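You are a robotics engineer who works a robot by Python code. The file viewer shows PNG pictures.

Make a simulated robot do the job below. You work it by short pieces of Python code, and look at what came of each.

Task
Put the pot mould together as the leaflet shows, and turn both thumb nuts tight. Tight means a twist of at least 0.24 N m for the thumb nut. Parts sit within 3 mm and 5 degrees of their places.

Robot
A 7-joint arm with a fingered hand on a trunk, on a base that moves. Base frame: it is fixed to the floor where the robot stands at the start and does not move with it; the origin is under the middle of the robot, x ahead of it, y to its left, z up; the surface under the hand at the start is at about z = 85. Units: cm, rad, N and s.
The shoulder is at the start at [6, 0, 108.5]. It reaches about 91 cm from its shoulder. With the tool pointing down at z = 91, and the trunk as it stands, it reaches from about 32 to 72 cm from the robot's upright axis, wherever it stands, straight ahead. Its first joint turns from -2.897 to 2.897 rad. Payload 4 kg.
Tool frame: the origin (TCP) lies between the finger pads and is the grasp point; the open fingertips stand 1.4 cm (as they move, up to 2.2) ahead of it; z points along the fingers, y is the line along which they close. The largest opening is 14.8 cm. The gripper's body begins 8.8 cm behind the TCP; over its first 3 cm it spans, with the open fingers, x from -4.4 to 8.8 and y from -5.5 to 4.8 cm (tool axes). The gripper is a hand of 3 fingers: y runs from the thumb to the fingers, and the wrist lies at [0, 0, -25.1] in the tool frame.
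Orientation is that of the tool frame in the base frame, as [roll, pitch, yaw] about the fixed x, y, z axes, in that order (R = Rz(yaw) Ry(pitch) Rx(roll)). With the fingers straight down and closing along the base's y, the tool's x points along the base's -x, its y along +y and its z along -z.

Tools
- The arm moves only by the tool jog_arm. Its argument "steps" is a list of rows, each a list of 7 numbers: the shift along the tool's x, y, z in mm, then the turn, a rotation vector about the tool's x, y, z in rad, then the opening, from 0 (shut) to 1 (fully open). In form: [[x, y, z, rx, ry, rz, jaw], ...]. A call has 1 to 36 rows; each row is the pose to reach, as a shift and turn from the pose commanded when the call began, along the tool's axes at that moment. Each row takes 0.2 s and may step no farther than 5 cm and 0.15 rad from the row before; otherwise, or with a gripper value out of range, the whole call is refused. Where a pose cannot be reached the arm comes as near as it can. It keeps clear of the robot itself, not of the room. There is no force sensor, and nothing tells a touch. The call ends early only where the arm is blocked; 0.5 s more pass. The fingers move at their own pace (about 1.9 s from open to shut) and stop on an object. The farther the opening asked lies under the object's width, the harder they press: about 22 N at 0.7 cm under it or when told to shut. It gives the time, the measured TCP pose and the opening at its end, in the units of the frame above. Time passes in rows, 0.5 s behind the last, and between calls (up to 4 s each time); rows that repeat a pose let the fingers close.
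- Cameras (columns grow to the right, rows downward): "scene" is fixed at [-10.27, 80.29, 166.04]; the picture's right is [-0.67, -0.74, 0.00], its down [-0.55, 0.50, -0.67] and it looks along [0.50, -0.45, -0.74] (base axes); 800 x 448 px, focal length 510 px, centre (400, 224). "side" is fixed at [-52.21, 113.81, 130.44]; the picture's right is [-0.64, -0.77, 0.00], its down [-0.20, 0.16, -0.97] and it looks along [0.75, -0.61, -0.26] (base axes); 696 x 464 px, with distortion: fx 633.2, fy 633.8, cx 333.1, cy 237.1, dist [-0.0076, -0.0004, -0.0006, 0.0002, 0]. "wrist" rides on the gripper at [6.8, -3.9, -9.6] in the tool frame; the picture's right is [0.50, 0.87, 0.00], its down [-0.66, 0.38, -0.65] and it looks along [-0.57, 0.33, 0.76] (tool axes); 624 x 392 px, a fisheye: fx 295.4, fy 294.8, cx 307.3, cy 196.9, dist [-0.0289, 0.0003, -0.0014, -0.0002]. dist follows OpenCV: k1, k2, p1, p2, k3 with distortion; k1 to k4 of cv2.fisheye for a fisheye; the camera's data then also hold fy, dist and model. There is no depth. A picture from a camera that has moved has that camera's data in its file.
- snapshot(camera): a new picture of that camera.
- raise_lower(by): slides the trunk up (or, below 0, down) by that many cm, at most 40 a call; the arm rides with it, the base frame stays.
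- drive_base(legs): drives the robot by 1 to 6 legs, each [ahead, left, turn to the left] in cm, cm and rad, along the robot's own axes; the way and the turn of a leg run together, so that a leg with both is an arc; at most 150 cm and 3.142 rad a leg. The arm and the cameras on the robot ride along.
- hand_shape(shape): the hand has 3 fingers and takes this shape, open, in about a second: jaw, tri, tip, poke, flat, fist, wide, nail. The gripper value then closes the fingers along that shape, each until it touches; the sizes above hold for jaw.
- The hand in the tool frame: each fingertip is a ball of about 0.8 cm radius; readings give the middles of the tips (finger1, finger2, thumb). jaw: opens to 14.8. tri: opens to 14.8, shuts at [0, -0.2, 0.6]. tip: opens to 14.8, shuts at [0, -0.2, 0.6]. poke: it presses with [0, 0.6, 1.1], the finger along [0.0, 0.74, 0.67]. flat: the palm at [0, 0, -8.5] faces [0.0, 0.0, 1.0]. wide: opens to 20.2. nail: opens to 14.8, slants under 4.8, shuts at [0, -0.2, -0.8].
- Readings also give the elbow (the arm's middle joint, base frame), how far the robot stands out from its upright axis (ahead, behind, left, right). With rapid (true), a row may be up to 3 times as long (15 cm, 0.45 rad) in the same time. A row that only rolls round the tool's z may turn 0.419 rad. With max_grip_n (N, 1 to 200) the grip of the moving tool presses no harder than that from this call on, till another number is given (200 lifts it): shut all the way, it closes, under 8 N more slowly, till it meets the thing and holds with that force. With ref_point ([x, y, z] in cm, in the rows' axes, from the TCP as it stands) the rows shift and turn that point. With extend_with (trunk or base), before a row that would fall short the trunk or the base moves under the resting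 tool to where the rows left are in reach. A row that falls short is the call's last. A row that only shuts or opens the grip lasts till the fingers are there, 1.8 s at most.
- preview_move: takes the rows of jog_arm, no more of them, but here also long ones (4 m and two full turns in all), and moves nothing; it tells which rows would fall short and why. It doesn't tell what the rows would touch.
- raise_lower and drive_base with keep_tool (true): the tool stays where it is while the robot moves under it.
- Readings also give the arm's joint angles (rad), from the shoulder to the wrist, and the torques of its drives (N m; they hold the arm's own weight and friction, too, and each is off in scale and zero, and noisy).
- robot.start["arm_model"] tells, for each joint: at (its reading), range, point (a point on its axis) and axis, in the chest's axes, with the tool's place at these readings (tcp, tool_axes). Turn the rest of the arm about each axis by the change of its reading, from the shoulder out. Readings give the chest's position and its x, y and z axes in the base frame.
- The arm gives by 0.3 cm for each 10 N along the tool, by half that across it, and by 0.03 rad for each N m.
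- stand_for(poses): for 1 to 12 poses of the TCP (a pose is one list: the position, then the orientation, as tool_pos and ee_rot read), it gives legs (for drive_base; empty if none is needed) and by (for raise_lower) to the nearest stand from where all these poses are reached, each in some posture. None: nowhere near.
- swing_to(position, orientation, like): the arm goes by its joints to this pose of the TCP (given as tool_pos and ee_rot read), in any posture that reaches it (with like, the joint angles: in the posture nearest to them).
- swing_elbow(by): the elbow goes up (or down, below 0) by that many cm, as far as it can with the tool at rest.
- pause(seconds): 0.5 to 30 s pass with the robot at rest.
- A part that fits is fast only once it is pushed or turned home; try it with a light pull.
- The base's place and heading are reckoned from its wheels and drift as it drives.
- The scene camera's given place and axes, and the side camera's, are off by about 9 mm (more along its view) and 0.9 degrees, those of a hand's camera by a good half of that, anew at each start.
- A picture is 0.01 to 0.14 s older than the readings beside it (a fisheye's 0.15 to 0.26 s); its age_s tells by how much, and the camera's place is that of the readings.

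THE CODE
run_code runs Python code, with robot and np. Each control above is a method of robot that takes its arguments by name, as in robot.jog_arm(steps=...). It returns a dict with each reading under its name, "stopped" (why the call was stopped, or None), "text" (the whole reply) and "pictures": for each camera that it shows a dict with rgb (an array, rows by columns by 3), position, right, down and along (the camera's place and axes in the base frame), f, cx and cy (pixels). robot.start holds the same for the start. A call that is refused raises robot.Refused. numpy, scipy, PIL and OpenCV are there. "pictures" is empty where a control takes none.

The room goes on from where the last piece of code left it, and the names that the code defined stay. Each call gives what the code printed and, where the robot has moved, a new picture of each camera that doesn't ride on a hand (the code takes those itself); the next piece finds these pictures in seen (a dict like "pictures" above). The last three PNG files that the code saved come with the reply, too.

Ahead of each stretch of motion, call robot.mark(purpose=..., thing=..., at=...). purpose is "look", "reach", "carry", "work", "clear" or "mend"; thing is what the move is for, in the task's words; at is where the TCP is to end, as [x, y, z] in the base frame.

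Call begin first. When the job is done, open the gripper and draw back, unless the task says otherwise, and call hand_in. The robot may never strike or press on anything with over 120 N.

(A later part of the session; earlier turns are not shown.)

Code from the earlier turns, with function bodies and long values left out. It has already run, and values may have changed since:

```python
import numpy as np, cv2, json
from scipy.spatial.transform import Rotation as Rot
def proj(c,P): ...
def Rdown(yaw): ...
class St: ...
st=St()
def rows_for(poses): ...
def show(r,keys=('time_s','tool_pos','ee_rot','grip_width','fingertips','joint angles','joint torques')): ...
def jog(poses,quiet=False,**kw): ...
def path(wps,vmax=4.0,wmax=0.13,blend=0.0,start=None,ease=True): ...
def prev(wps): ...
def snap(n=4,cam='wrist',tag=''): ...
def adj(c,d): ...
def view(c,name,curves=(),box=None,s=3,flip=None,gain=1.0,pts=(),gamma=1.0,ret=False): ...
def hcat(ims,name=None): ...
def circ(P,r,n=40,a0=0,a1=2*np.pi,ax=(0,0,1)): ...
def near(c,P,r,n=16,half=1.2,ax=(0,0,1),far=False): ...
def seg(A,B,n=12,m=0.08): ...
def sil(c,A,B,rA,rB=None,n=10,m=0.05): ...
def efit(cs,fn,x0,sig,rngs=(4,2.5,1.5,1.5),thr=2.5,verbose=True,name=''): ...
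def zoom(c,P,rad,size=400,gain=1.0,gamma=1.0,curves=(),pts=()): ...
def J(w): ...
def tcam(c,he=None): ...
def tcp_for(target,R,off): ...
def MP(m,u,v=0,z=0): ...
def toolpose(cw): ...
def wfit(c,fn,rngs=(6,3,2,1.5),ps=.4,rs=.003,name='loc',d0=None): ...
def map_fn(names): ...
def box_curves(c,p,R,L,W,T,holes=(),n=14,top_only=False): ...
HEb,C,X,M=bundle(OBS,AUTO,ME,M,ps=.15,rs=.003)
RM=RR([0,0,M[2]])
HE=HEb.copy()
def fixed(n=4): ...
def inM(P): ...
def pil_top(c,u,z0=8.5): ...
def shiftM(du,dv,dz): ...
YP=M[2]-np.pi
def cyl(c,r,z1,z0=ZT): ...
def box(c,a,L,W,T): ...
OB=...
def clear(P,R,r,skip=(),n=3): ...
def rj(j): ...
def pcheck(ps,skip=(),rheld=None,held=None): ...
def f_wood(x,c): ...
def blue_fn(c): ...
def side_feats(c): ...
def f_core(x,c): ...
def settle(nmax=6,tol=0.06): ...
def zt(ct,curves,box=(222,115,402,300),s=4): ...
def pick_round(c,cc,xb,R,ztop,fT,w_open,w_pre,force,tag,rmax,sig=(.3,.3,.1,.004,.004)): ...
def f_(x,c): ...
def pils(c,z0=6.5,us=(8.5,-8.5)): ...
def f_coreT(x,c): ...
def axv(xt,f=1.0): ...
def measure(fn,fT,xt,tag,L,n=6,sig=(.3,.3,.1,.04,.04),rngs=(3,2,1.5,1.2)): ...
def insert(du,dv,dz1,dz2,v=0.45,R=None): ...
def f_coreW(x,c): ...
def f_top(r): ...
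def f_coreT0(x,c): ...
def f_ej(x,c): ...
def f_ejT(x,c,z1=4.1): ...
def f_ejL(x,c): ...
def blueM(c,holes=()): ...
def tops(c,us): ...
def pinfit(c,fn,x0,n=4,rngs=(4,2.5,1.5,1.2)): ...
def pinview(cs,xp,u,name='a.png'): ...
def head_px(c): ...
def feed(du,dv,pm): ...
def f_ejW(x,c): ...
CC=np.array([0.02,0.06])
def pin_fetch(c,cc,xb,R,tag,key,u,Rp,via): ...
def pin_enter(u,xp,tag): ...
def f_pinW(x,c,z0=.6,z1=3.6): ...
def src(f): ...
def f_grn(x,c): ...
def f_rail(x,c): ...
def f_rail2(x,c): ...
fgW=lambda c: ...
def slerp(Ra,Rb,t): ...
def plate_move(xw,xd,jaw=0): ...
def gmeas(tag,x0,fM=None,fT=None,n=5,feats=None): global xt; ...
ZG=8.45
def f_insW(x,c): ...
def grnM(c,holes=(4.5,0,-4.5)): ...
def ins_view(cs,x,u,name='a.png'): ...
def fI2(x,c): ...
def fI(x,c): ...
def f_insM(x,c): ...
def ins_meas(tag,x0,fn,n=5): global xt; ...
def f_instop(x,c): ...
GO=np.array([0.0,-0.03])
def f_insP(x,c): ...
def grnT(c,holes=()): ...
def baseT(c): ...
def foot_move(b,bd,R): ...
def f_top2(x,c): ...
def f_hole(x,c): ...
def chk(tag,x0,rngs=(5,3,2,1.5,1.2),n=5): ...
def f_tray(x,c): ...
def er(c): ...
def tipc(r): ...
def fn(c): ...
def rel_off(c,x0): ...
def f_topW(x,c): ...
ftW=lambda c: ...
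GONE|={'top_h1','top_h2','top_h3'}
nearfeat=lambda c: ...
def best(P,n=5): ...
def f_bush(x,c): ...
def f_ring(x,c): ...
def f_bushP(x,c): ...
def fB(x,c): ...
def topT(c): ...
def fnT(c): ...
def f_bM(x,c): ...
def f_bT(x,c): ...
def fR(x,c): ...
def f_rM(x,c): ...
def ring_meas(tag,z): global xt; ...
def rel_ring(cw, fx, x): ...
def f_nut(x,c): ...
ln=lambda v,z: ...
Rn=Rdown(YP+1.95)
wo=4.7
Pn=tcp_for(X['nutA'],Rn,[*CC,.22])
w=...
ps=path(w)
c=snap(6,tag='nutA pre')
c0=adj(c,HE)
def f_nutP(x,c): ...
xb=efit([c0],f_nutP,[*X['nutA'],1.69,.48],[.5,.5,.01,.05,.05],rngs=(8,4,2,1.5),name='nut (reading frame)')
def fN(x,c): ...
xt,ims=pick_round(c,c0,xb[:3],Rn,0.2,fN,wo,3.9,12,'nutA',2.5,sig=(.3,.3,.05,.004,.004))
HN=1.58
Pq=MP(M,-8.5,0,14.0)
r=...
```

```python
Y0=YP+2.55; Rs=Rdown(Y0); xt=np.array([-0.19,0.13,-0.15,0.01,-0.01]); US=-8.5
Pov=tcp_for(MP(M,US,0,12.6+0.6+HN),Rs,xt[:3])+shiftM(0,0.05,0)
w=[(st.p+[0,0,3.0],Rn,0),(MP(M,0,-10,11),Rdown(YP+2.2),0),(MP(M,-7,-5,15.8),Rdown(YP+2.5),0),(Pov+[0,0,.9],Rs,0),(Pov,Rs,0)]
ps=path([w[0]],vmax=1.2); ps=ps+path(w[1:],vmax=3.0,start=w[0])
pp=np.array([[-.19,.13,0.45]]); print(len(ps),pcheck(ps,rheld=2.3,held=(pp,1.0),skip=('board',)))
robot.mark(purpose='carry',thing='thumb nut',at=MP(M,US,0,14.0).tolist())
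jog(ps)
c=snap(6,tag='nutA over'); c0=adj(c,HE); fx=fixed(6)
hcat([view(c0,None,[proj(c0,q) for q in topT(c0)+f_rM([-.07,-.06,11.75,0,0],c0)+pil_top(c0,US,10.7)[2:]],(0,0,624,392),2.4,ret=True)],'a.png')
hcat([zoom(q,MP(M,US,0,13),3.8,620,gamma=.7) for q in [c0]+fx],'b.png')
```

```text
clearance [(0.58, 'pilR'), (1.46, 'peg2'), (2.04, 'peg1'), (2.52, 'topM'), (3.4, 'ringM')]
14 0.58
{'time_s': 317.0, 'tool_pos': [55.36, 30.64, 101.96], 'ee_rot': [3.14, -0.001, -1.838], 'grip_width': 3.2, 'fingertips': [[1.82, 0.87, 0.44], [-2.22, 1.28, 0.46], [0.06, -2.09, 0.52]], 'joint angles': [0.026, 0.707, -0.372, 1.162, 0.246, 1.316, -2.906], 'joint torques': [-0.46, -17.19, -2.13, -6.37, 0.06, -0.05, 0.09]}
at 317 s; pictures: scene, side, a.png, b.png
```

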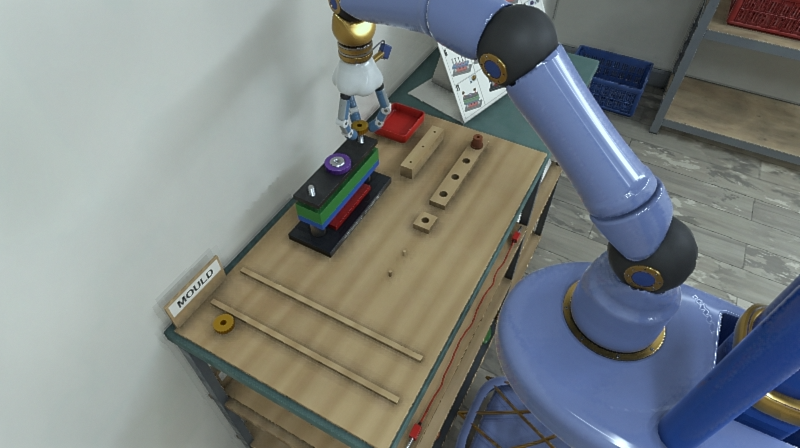

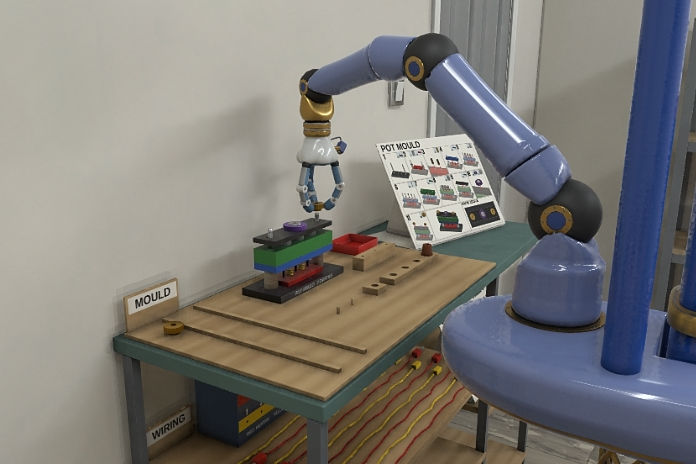

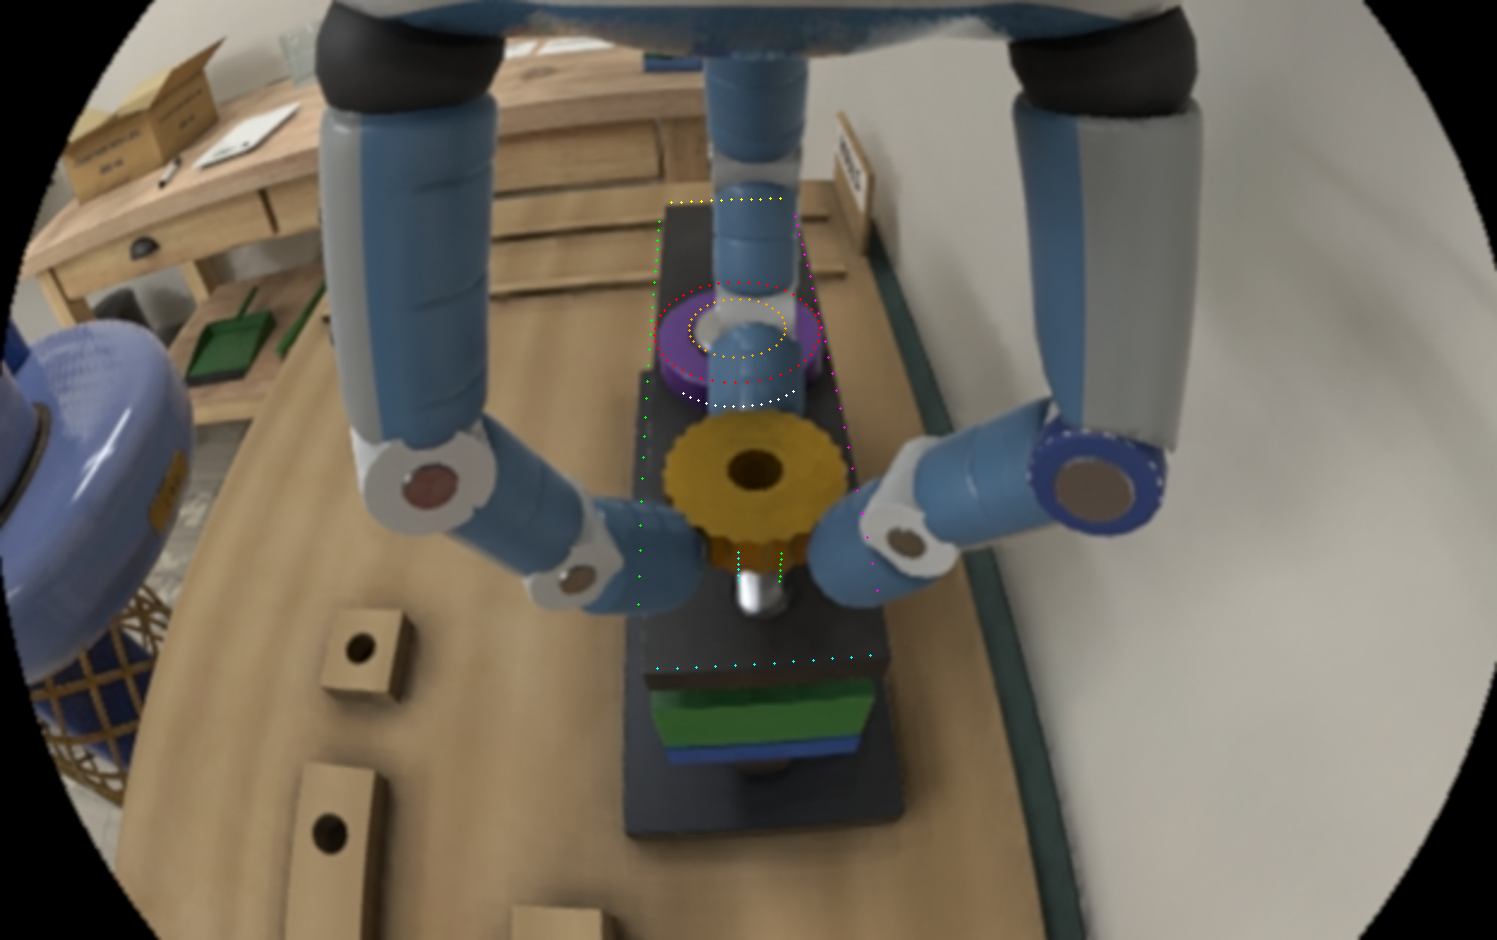

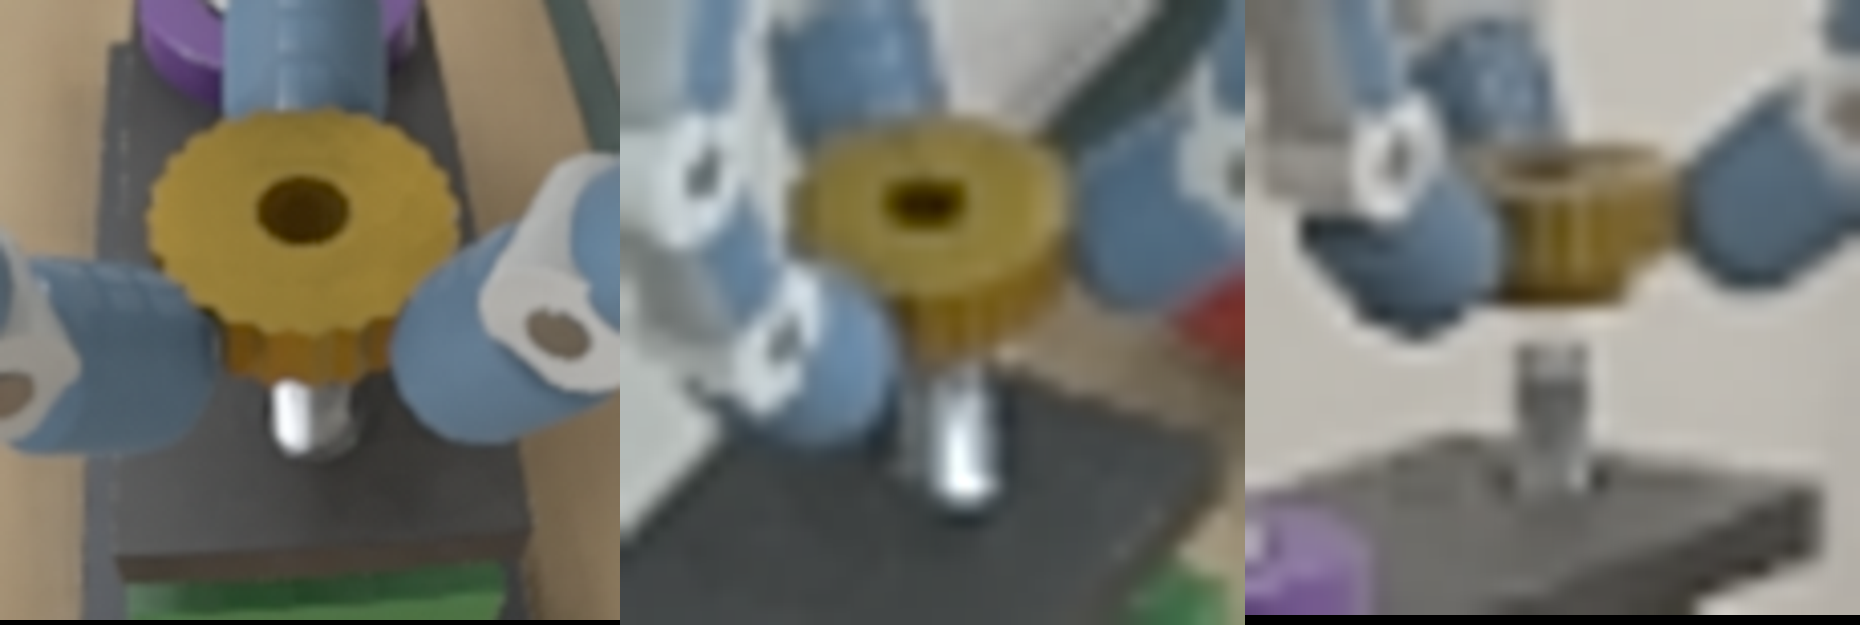

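```python
def fnR(c):
    t=topT(c); g=box_curves(c,MP(M,*GO,ZG),RM,21.0,5.6,3.0,[],n=24); m=M
    b=[seg(MP(m,-m[4],-m[5]),MP(m,-m[4]+9,-m[5]),10),seg(MP(m,-m[4],m[5]),MP(m,-m[4]+6,m[5]),8)]
    return [t[1],t[3],g[3]]+b+map_fn(['wood_h'])(c)+[circ(MP(M,-12.98,-16.99,-.09),.78,16)]
cw=wfit(c,fnR,rngs=(5,3,2,1.5)); cs=[cw]+fx
def f_nM(x,c):
    up=RM@np.array([x[3],-x[4],1.]); up/=np.linalg.norm(up); B=MP(M,*x[:3]); T=B+up*HN
    if c['cam']=='wrist': return [circ(T,1.665,60,ax=up),circ(T,.51,24,ax=up)]
    if c['cam']=='scene': return [circ(T,1.68,32,ax=up),circ(T,.49,12,ax=up)]
    return [circ(T,1.68,24,ax=up),near(c,B,.9,10,.8,ax=up),sil(c,B+up*.1,B+up*.4,.92,n=4)[0],sil(c,B+up*.1,B+up*.4,.92,n=4)[1]]
def f_stud(x,c):
    if c['cam']=='side': return sil(c,MP(M,x[0],x[1],11.3),MP(M,x[0],x[1],12.4),.46,n=10)+[near(c,MP(M,x[0],x[1],x[2]),.44,6,.7,far=True)]
    if c['cam']=='wrist': return sil(c,MP(M,x[0],x[1],10.9),MP(M,x[0],x[1],11.35),.47,n=6)+[near(c,MP(M,x[0],x[1],10.68),.5,8,.8)]
    return sil(c,MP(M,x[0],x[1],10.9),MP(M,x[0],x[1],11.9),.47,n=6)
xt=efit([tcam(c)],fN,xt,[.3,.3,.15,.04,.04],rngs=(5,3,2,1.5),name='in tool'); print(tipc(st.last))
pm,Rm=toolpose(cw); b=inM(pm+Rm@(xt[:3]+HN*axv(xt))); print('wrist foot',b,RM.T@Rm@-axv(xt)*[1,-1,1])
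xn=efit(cs,f_nM,[*b,0,0],[.3,.3,.3,.05,.05],rngs=(2.5,1.5,1.2),name='nut foot (all)')
xf=efit(fx,f_nM,xn,[.3,.3,.3,.05,.05],rngs=(2,1.5,1.2),name='nut foot (fixed)')
xs=efit(cs,f_stud,[US,0,12.6],[.2,.2,.2],rngs=(2,1.5,1.2),name='stud')
hcat([zoom(q,MP(M,US,0,13),3.8,620,gamma=.7,curves=f_nM(xn,q)+f_stud(xs,q)) for q in cs],'b.png')
hcat([view(cw,None,[proj(cw,q) for q in fnR(cw)],(100,60,460,392),3,ret=True)],'a.png')
```

```text
loc shift [-0.07  0.05  0.12] rot [-0.13  1.41 -1.4 ] n 72 med px 0.17 tcp(map) [ 55.11  30.71 102.19]
in tool [-0.049, 0.024, -0.388, 0.041, -0.023] n 82 med px 0.24
(array([-0.3 ,  0.13]), np.float64(2.243640920313342))
wrist foot [-8.7  -0.18 13.64] [0.04 0.01 1.  ]
nut foot (all) [-8.779, -0.196, 13.719, 0.051, 0.012] n 130 med px 0.25
nut foot (fixed) [-9.225, 0.063, 13.448, -0.016, -0.005] n 57 med px 0.23
stud [-8.483, -0.052, 12.842] n 55 med px 0.12
at 317 s; pictures: b.png, a.png
```

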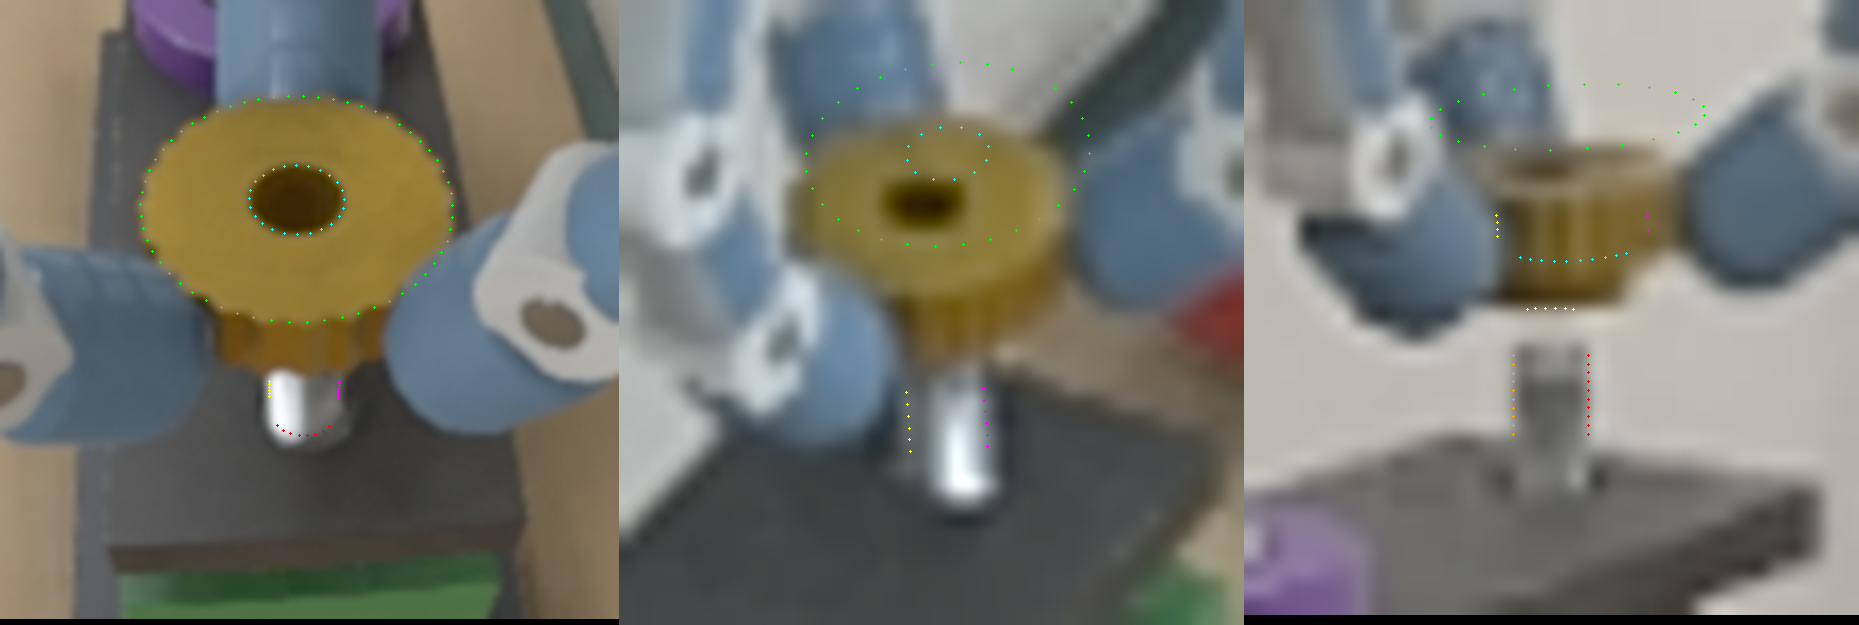

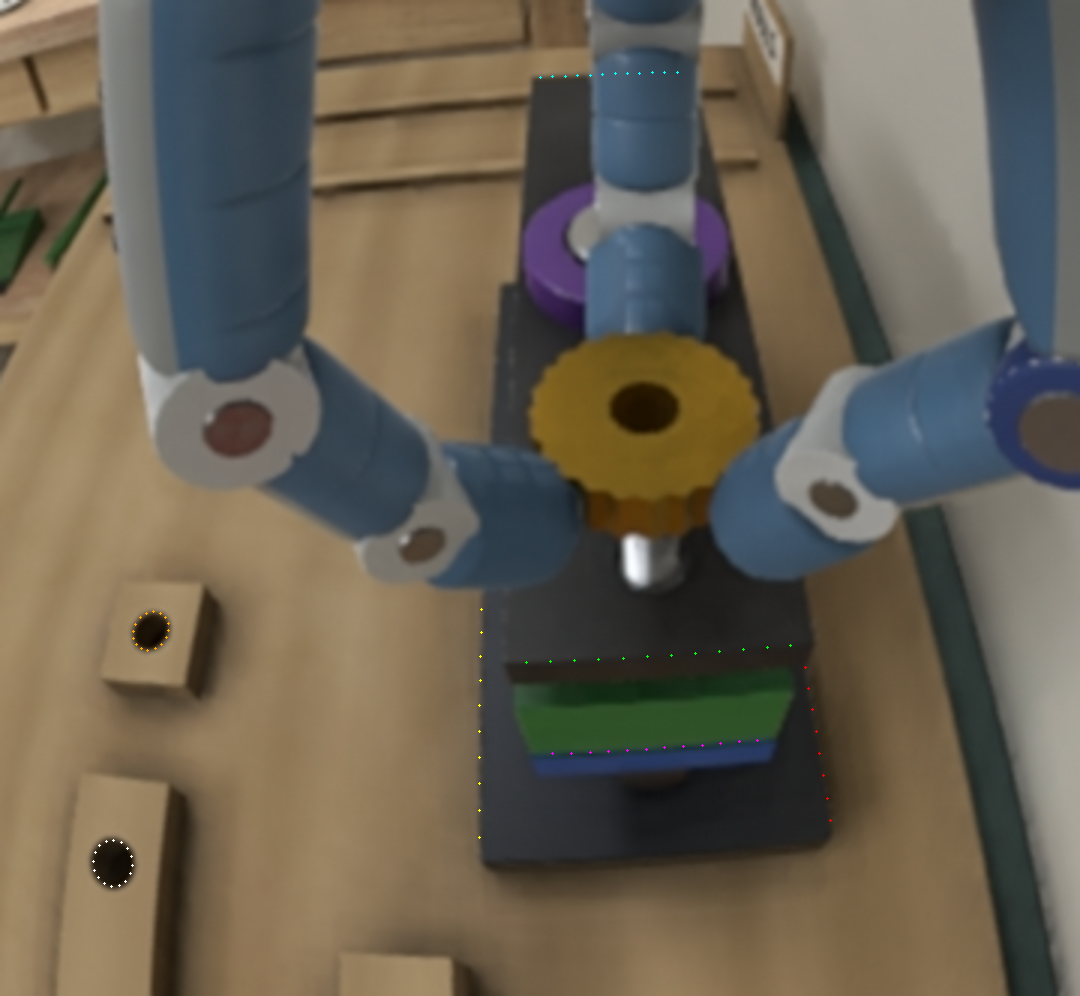

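```python
def f_nM(x,c,rw=None):
    up=RM@np.array([x[3],-x[4],1.]); up/=np.linalg.norm(up); B=MP(M,*x[:3]); T=B+up*HN
    rw=x[5] if len(x)>5 else RW
    if c['cam']=='wrist': return [circ(T,rw,60,ax=up),circ(T,rw*.306,24,ax=up)]
    if c['cam']=='scene': return [circ(T,1.68,32,ax=up),circ(T,.49,12,ax=up)]
    return [circ(T,1.68,24,ax=up),near(c,B,.9,10,.8,ax=up),sil(c,B+up*.1,B+up*.4,.92,n=4)[0],sil(c,B+up*.1,B+up*.4,.92,n=4)[1]]
RW=1.72
xf=efit(fx,f_nM,[-8.4,-.15,13.15,0,0],[.3,.3,.3,.03,.03],rngs=(2,1.5,1.2),name='nut foot (fixed)')
xn=efit(cs,f_nM,[-8.35,-.17,13.15,0.02,0,1.74],[.3,.3,.3,.05,.05,.1],rngs=(2.5,1.5,1.2),name='nut foot (all)')
def f_stud(x,c):
    if c['cam']=='side': return sil(c,MP(M,x[0],x[1],11.3),MP(M,x[0],x[1],12.3),.45,n=10)+[near(c,MP(M,x[0],x[1],x[2]),.42,6,.7,far=True)]
    if c['cam']=='wrist': return sil(c,MP(M,x[0],x[1],10.9),MP(M,x[0],x[1],11.35),.47,n=6)
    return sil(c,MP(M,x[0],x[1],10.9),MP(M,x[0],x[1],11.9),.47,n=6)
xs=efit(cs,f_stud,[US,-.03,12.55],[.2,.2,.2],rngs=(1.5,1.2),name='stud')
hcat([zoom(q,MP(M,US,0,13),3.8,620,gamma=.7,curves=f_nM(xn,q)+f_stud(xs,q)) for q in cs],'b.png')
```

```text
nut foot (fixed) [-8.417, -0.034, 13.111, 0.026, 0.013] n 81 med px 0.12
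nut foot (all) [-8.326, -0.163, 13.197, 0.048, 0.014, 1.752] n 163 med px 0.23
stud [-8.518, -0.013, 12.833] n 50 med px 0.09
at 317 s; pictures: b.png
```

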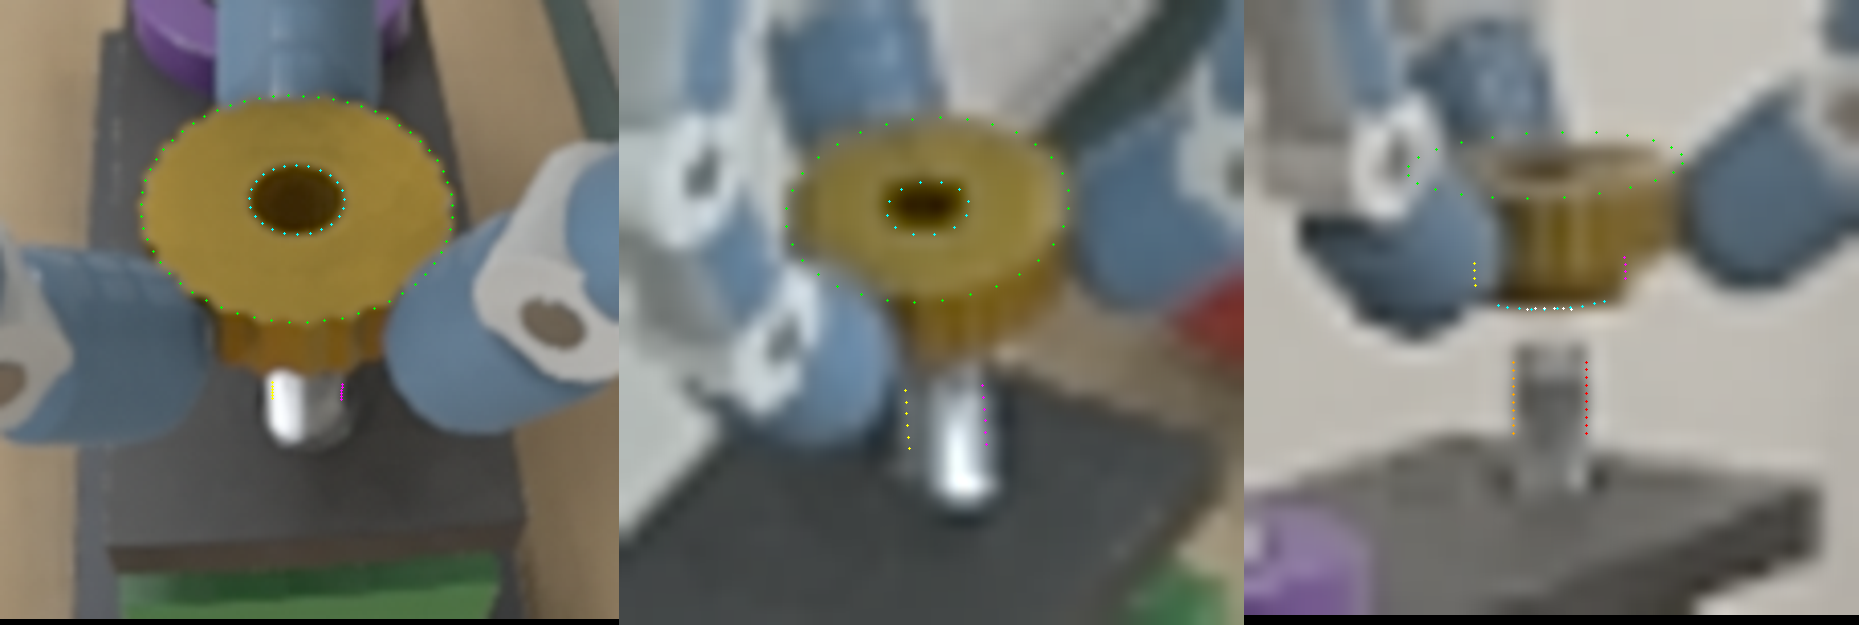

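```python
RW=1.75
def fN(x,c):
    P=np.array(x[:3]); a=axv(x); a=a/np.linalg.norm(a)
    return [circ(P,RW,60,ax=a),circ(P,RW*.306,24,ax=a)]
SP=np.array([-8.5,-0.03])
jog(path([(st.p+shiftM(-0.16,0.11,-0.45),st.R,0)],vmax=0.28),quiet=True)
def nut_meas(tag,x0,n=6,show_=True,fnl=None):
    global xt
    c=snap(n,tag=tag); cw=wfit(c,fnl or fnR,rngs=(5,3,2,1.5)); fx=fixed(n); cs=[cw]+fx
    xt=efit([tcam(c)],fN,xt,[.3,.3,.3,.04,.04],rngs=(5,3,2,1.5),name='in tool')
    pm,Rm=toolpose(cw); b=inM(pm+Rm@(xt[:3]+HN*axv(xt))); print('wrist foot',b,RM.T@Rm@-axv(xt)*[1,-1,1])
    xn=efit(cs,f_nM,[*b,x0[3],x0[4]],[.3,.3,.3,.05,.05],rngs=(2.5,1.5,1.2),name='nut foot (all)')
    xf=efit(fx,f_nM,xn,[.3,.3,.3,.05,.05],rngs=(2,1.5,1.2),name='nut foot (fixed)')
    if show_: hcat([zoom(q,MP(M,SP[0],0,12.6),3.8,620,gamma=.7,curves=f_nM(xn,q)+f_stud([*SP,12.5],q)[:2]) for q in cs],'b.png')
    return c,cw,cs,xn,xf
xt=np.array([-0.33,0.18,0.08,0.04,-0.02])
c,cw,cs,xn,xf=nut_meas('nutA low',[*SP,12.7,.04,.01])
```

```text
loc shift [-0.07 -0.09  0.05] rot [ 2.59  1.14 -2.85] n 76 med px 0.19 tcp(map) [ 55.27  30.53 101.53]
in tool [-0.42, 0.249, 0.101, 0.042, -0.023] n 82 med px 0.22
wrist foot [-8.49 -0.07 12.49] [0.05 0.   1.  ]
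nut foot (all) [-8.594, -0.088, 12.599, 0.056, 0.016] n 163 med px 0.22
nut foot (fixed) [-8.613, -0.059, 12.576, 0.046, 0.035] n 81 med px 0.15
at 318 s; pictures: scene, side, b.png
```

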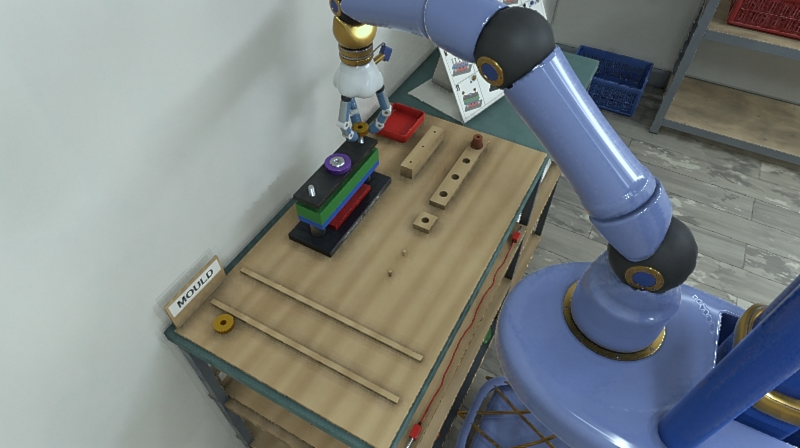

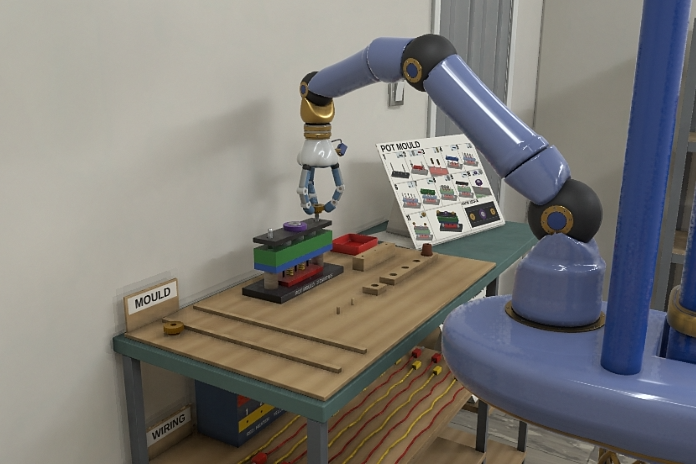

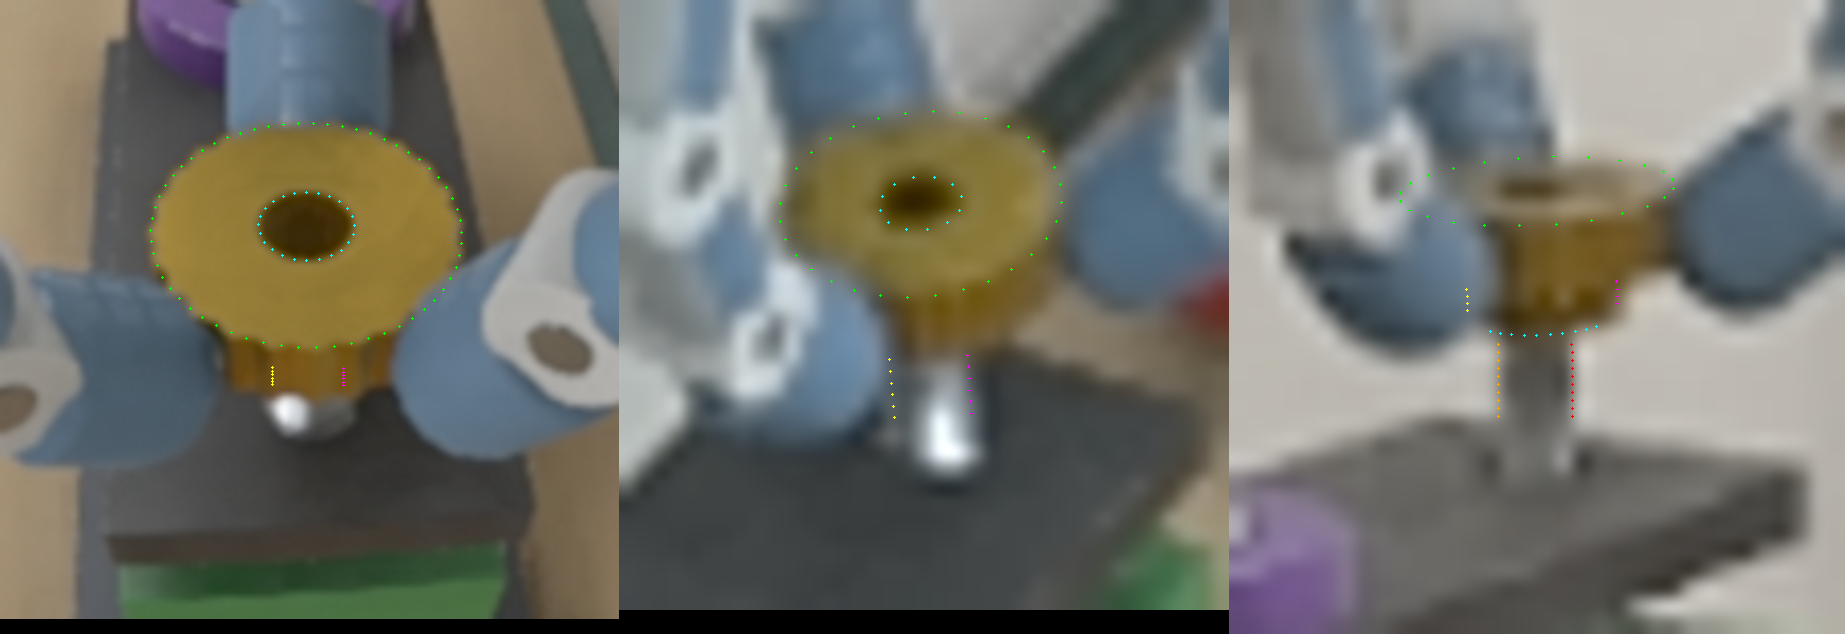

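```python
up=RM@np.array([0.045,-0.015,1.]); up/=np.linalg.norm(up); Q=Rot.from_rotvec(np.cross(up,[0,0,1.])).as_matrix()
a=foot_move([-8.58,-0.08,12.58],[*SP,12.58],Q@st.R)
jog([((a[0]+st.p)/2,slerp(st.R,a[1],.5),0),a]+path([(a[0]+[0,0,-.45],a[1],0)],vmax=0.15,start=a,ease=False))
c,cw,cs,xn,xf=nut_meas('nutA on',[*SP,12.2,0,0]); print(st.p)
```

```text
{'time_s': 319.6, 'tool_pos': [55.43, 30.55, 101.13], 'ee_rot': [3.128, 0.041, -1.837], 'grip_width': 3.26, 'fingertips': [[1.82, 0.87, 0.44], [-2.29, 1.32, 0.39], [0.06, -2.09, 0.52]], 'joint angles': [0.038, 0.719, -0.387, 1.178, 0.307, 1.297, -2.95], 'joint torques': [-0.23, -17.27, -1.88, -6.47, 0.2, -0.2, 0.06]} 
loc shift [-0.09  0.03  0.1 ] rot [ 1.99  0.86 -2.94] n 71 med px 0.17 tcp(map) [ 55.39  30.52 101.11]
in tool [-0.395, 0.244, 0.078, 0.029, -0.011] n 82 med px 0.25
wrist foot [-8.47  0.04 12.11] [-0.01 -0.    1.  ]
nut foot (all) [-8.516, 0.022, 12.16, -0.012, 0.006] n 163 med px 0.23
nut foot (fixed) [-8.618, 0.037, 12.109, -0.005, 0.028] n 85 med px 0.17
[ 55.53  30.64 101.08]
at 320 s; pictures: scene, side, b.png
```

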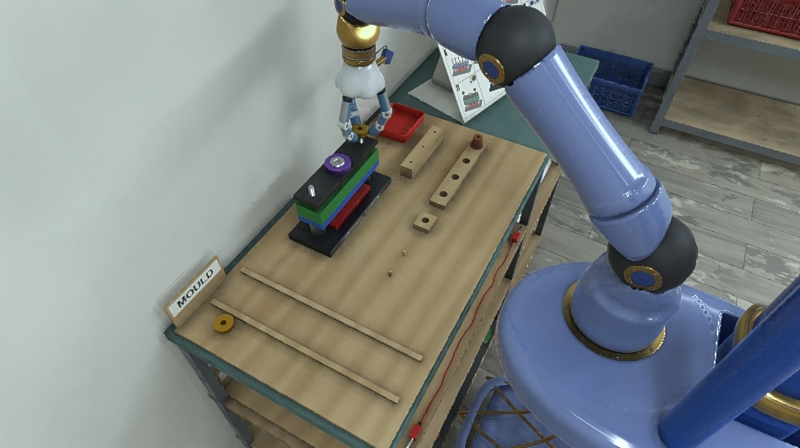

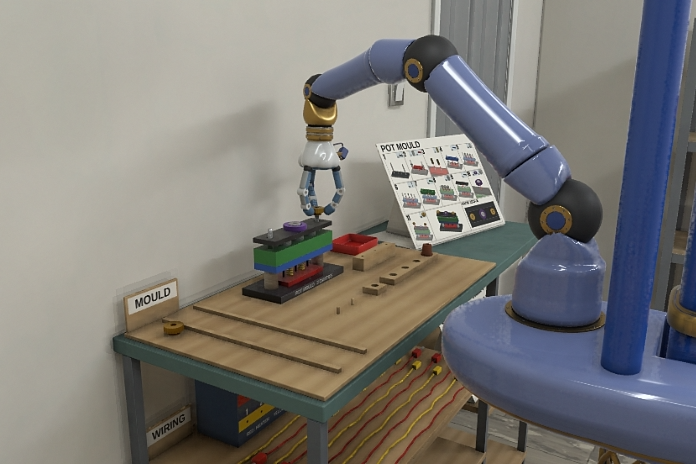

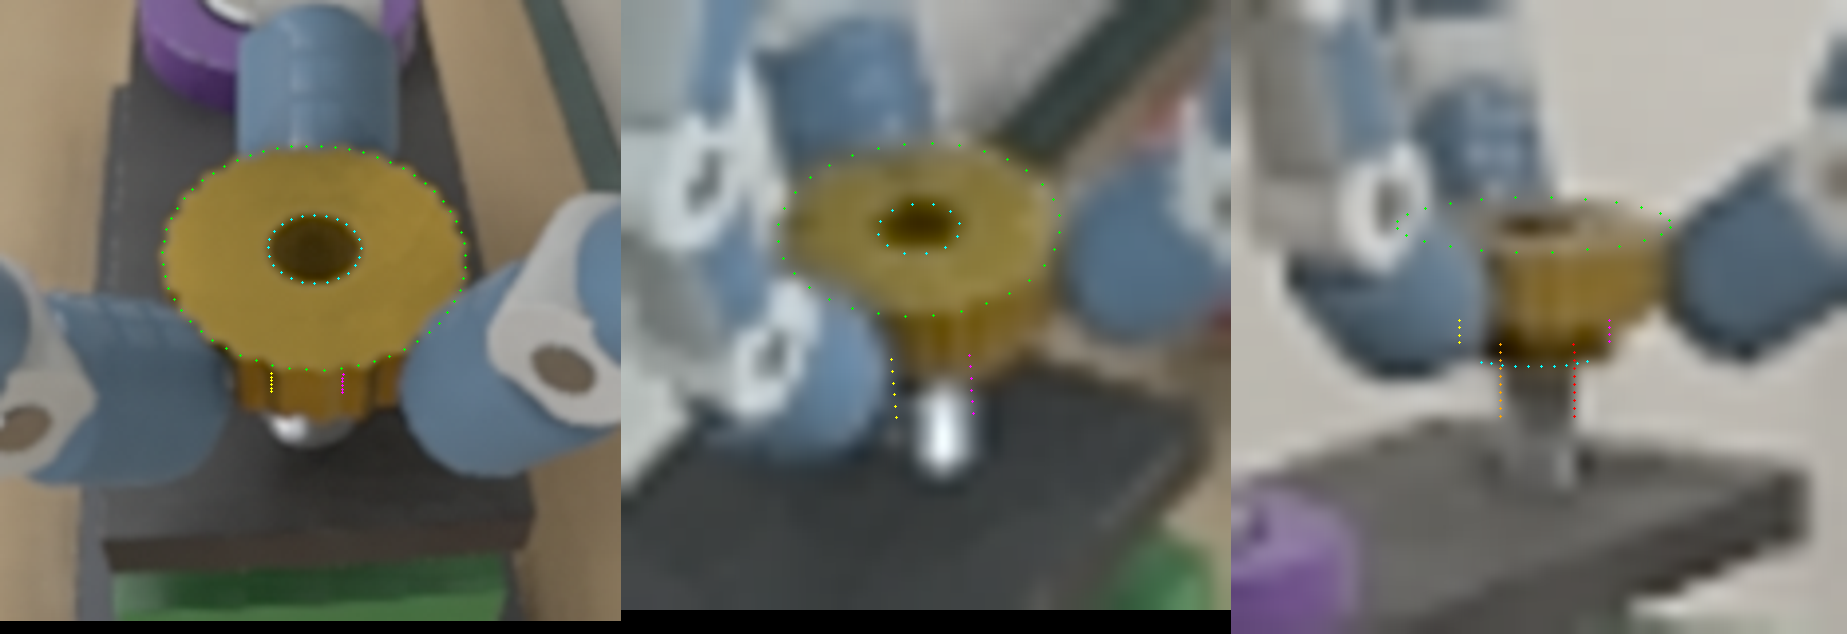

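```python
robot.mark(purpose='work',thing='thumb nut',at=MP(M,US,0,12.5).tolist())
r=insert(0.02,-0.04,0.15,0.45,v=0.15)
c,cw,cs,xn,xf=nut_meas('nutA on2',[*SP,11.8,0,0]); print(st.p)
```

```text
{'time_s': 320.6, 'tool_pos': [55.42, 30.48, 100.53], 'ee_rot': [3.128, 0.042, -1.836], 'grip_width': 3.26, 'fingertips': [[1.82, 0.87, 0.44], [-2.27, 1.2, 0.44], [0.06, -2.09, 0.52]], 'joint angles': [0.037, 0.721, -0.386, 1.19, 0.307, 1.283, -2.951], 'joint torques': [-0.19, -16.53, -1.74, -6.19, 0.15, -0.04, 0.06]} 
loc shift [-0.1  -0.18  0.04] rot [ 1.13 -0.71 -3.07] n 79 med px 0.20 tcp(map) [ 55.34  30.57 100.6 ]
in tool [-0.396, 0.245, 0.078, 0.024, -0.012] n 82 med px 0.23
wrist foot [-8.4   0.02 11.61] [-0.02 -0.01  1.  ]
nut foot (all) [-8.489, 0.004, 11.682, -0.007, 0.004] n 162 med px 0.23
nut foot (fixed) [-8.507, 0.065, 11.642, -0.022, 0.021] n 83 med px 0.18
[ 55.48  30.65 100.63]
at 321 s; pictures: scene, side, b.png
```

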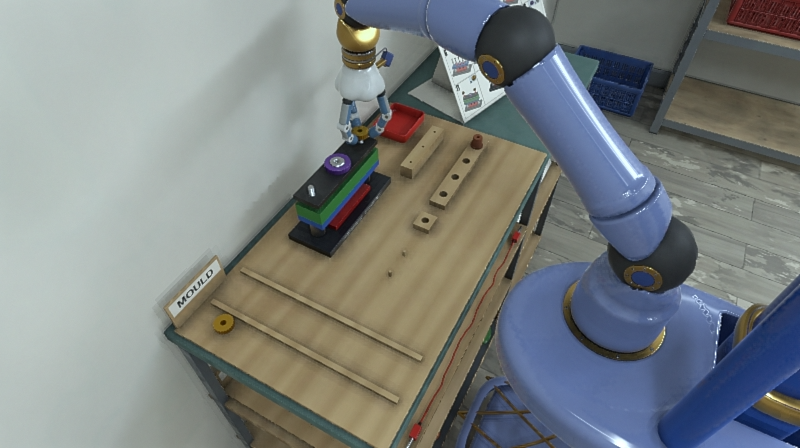

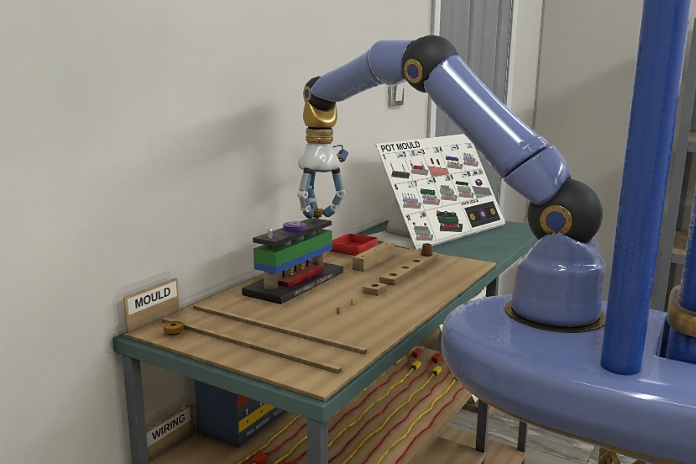

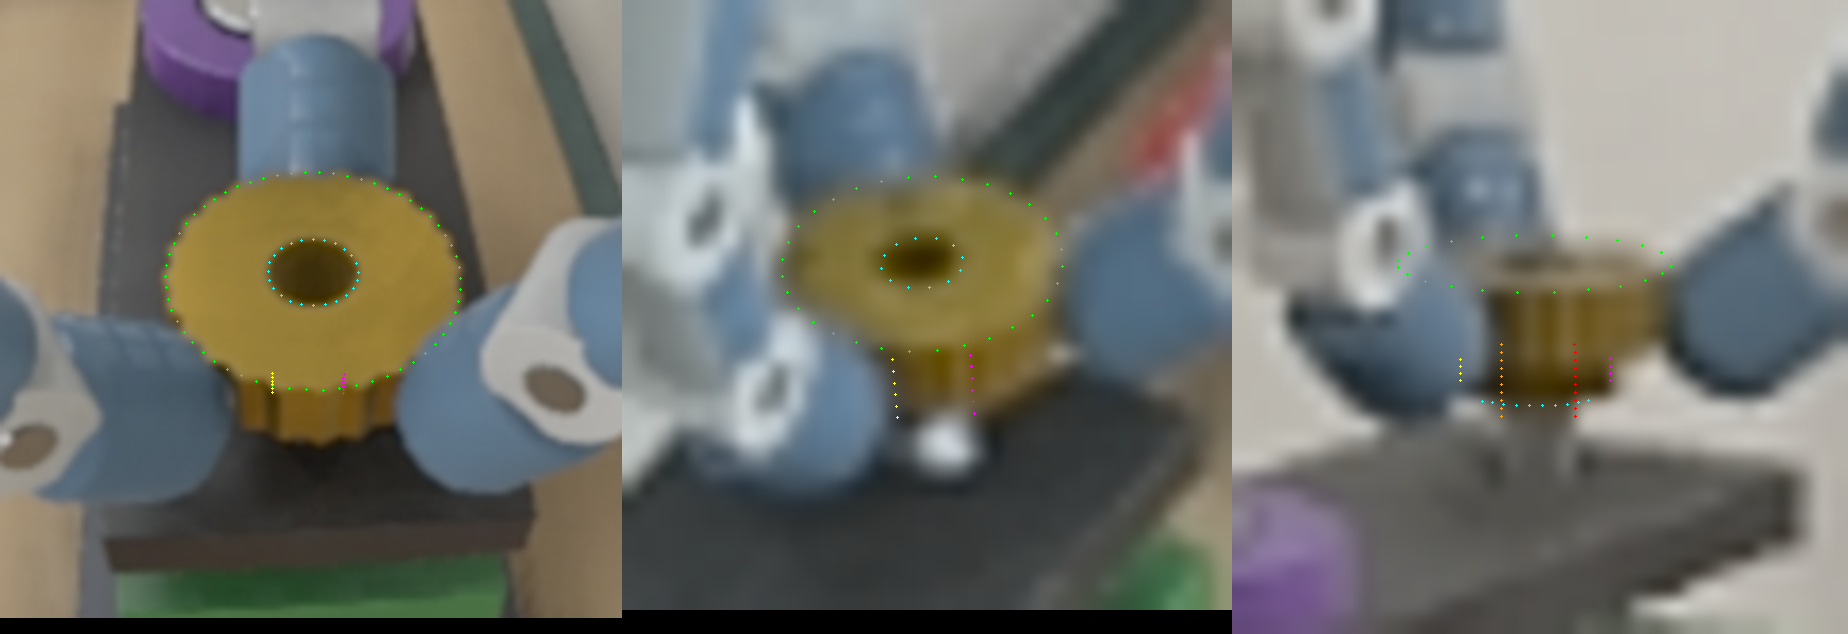

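```python
r=insert(0.0,-0.02,0.15,0.5,v=0.17)
c,cw,cs,xn,xf=nut_meas('nutA on3',[*SP,11.2,0,0]); print(st.p)
```

```text
{'time_s': 321.8, 'tool_pos': [55.38, 30.68, 100.19], 'ee_rot': [3.129, 0.04, -1.836], 'grip_width': 3.26, 'fingertips': [[1.82, 0.87, 0.44], [-2.25, 1.3, 0.37], [0.06, -2.09, 0.52]], 'joint angles': [0.037, 0.723, -0.384, 1.199, 0.307, 1.272, -2.951], 'joint torques': [-0.42, -16.49, -1.76, -5.96, 0.24, -0.19, 0.03]} 
loc shift [-0.07 -0.06  0.07] rot [ 1.8  -0.82 -4.1 ] n 79 med px 0.20 tcp(map) [ 55.33  30.54 100.16]
in tool [-0.392, 0.26, 0.047, 0.056, -0.032] n 84 med px 0.22
wrist foot [-8.48 -0.02 11.19] [ 0.02 -0.01  1.  ]
nut foot (all) [-8.581, -0.045, 11.285, 0.032, 0.01] n 166 med px 0.22
nut foot (fixed) [-8.628, 0.022, 11.245, 0.023, 0.02] n 86 med px 0.14
[ 55.46  30.64 100.13]
at 322 s; pictures: scene, side, b.png
```

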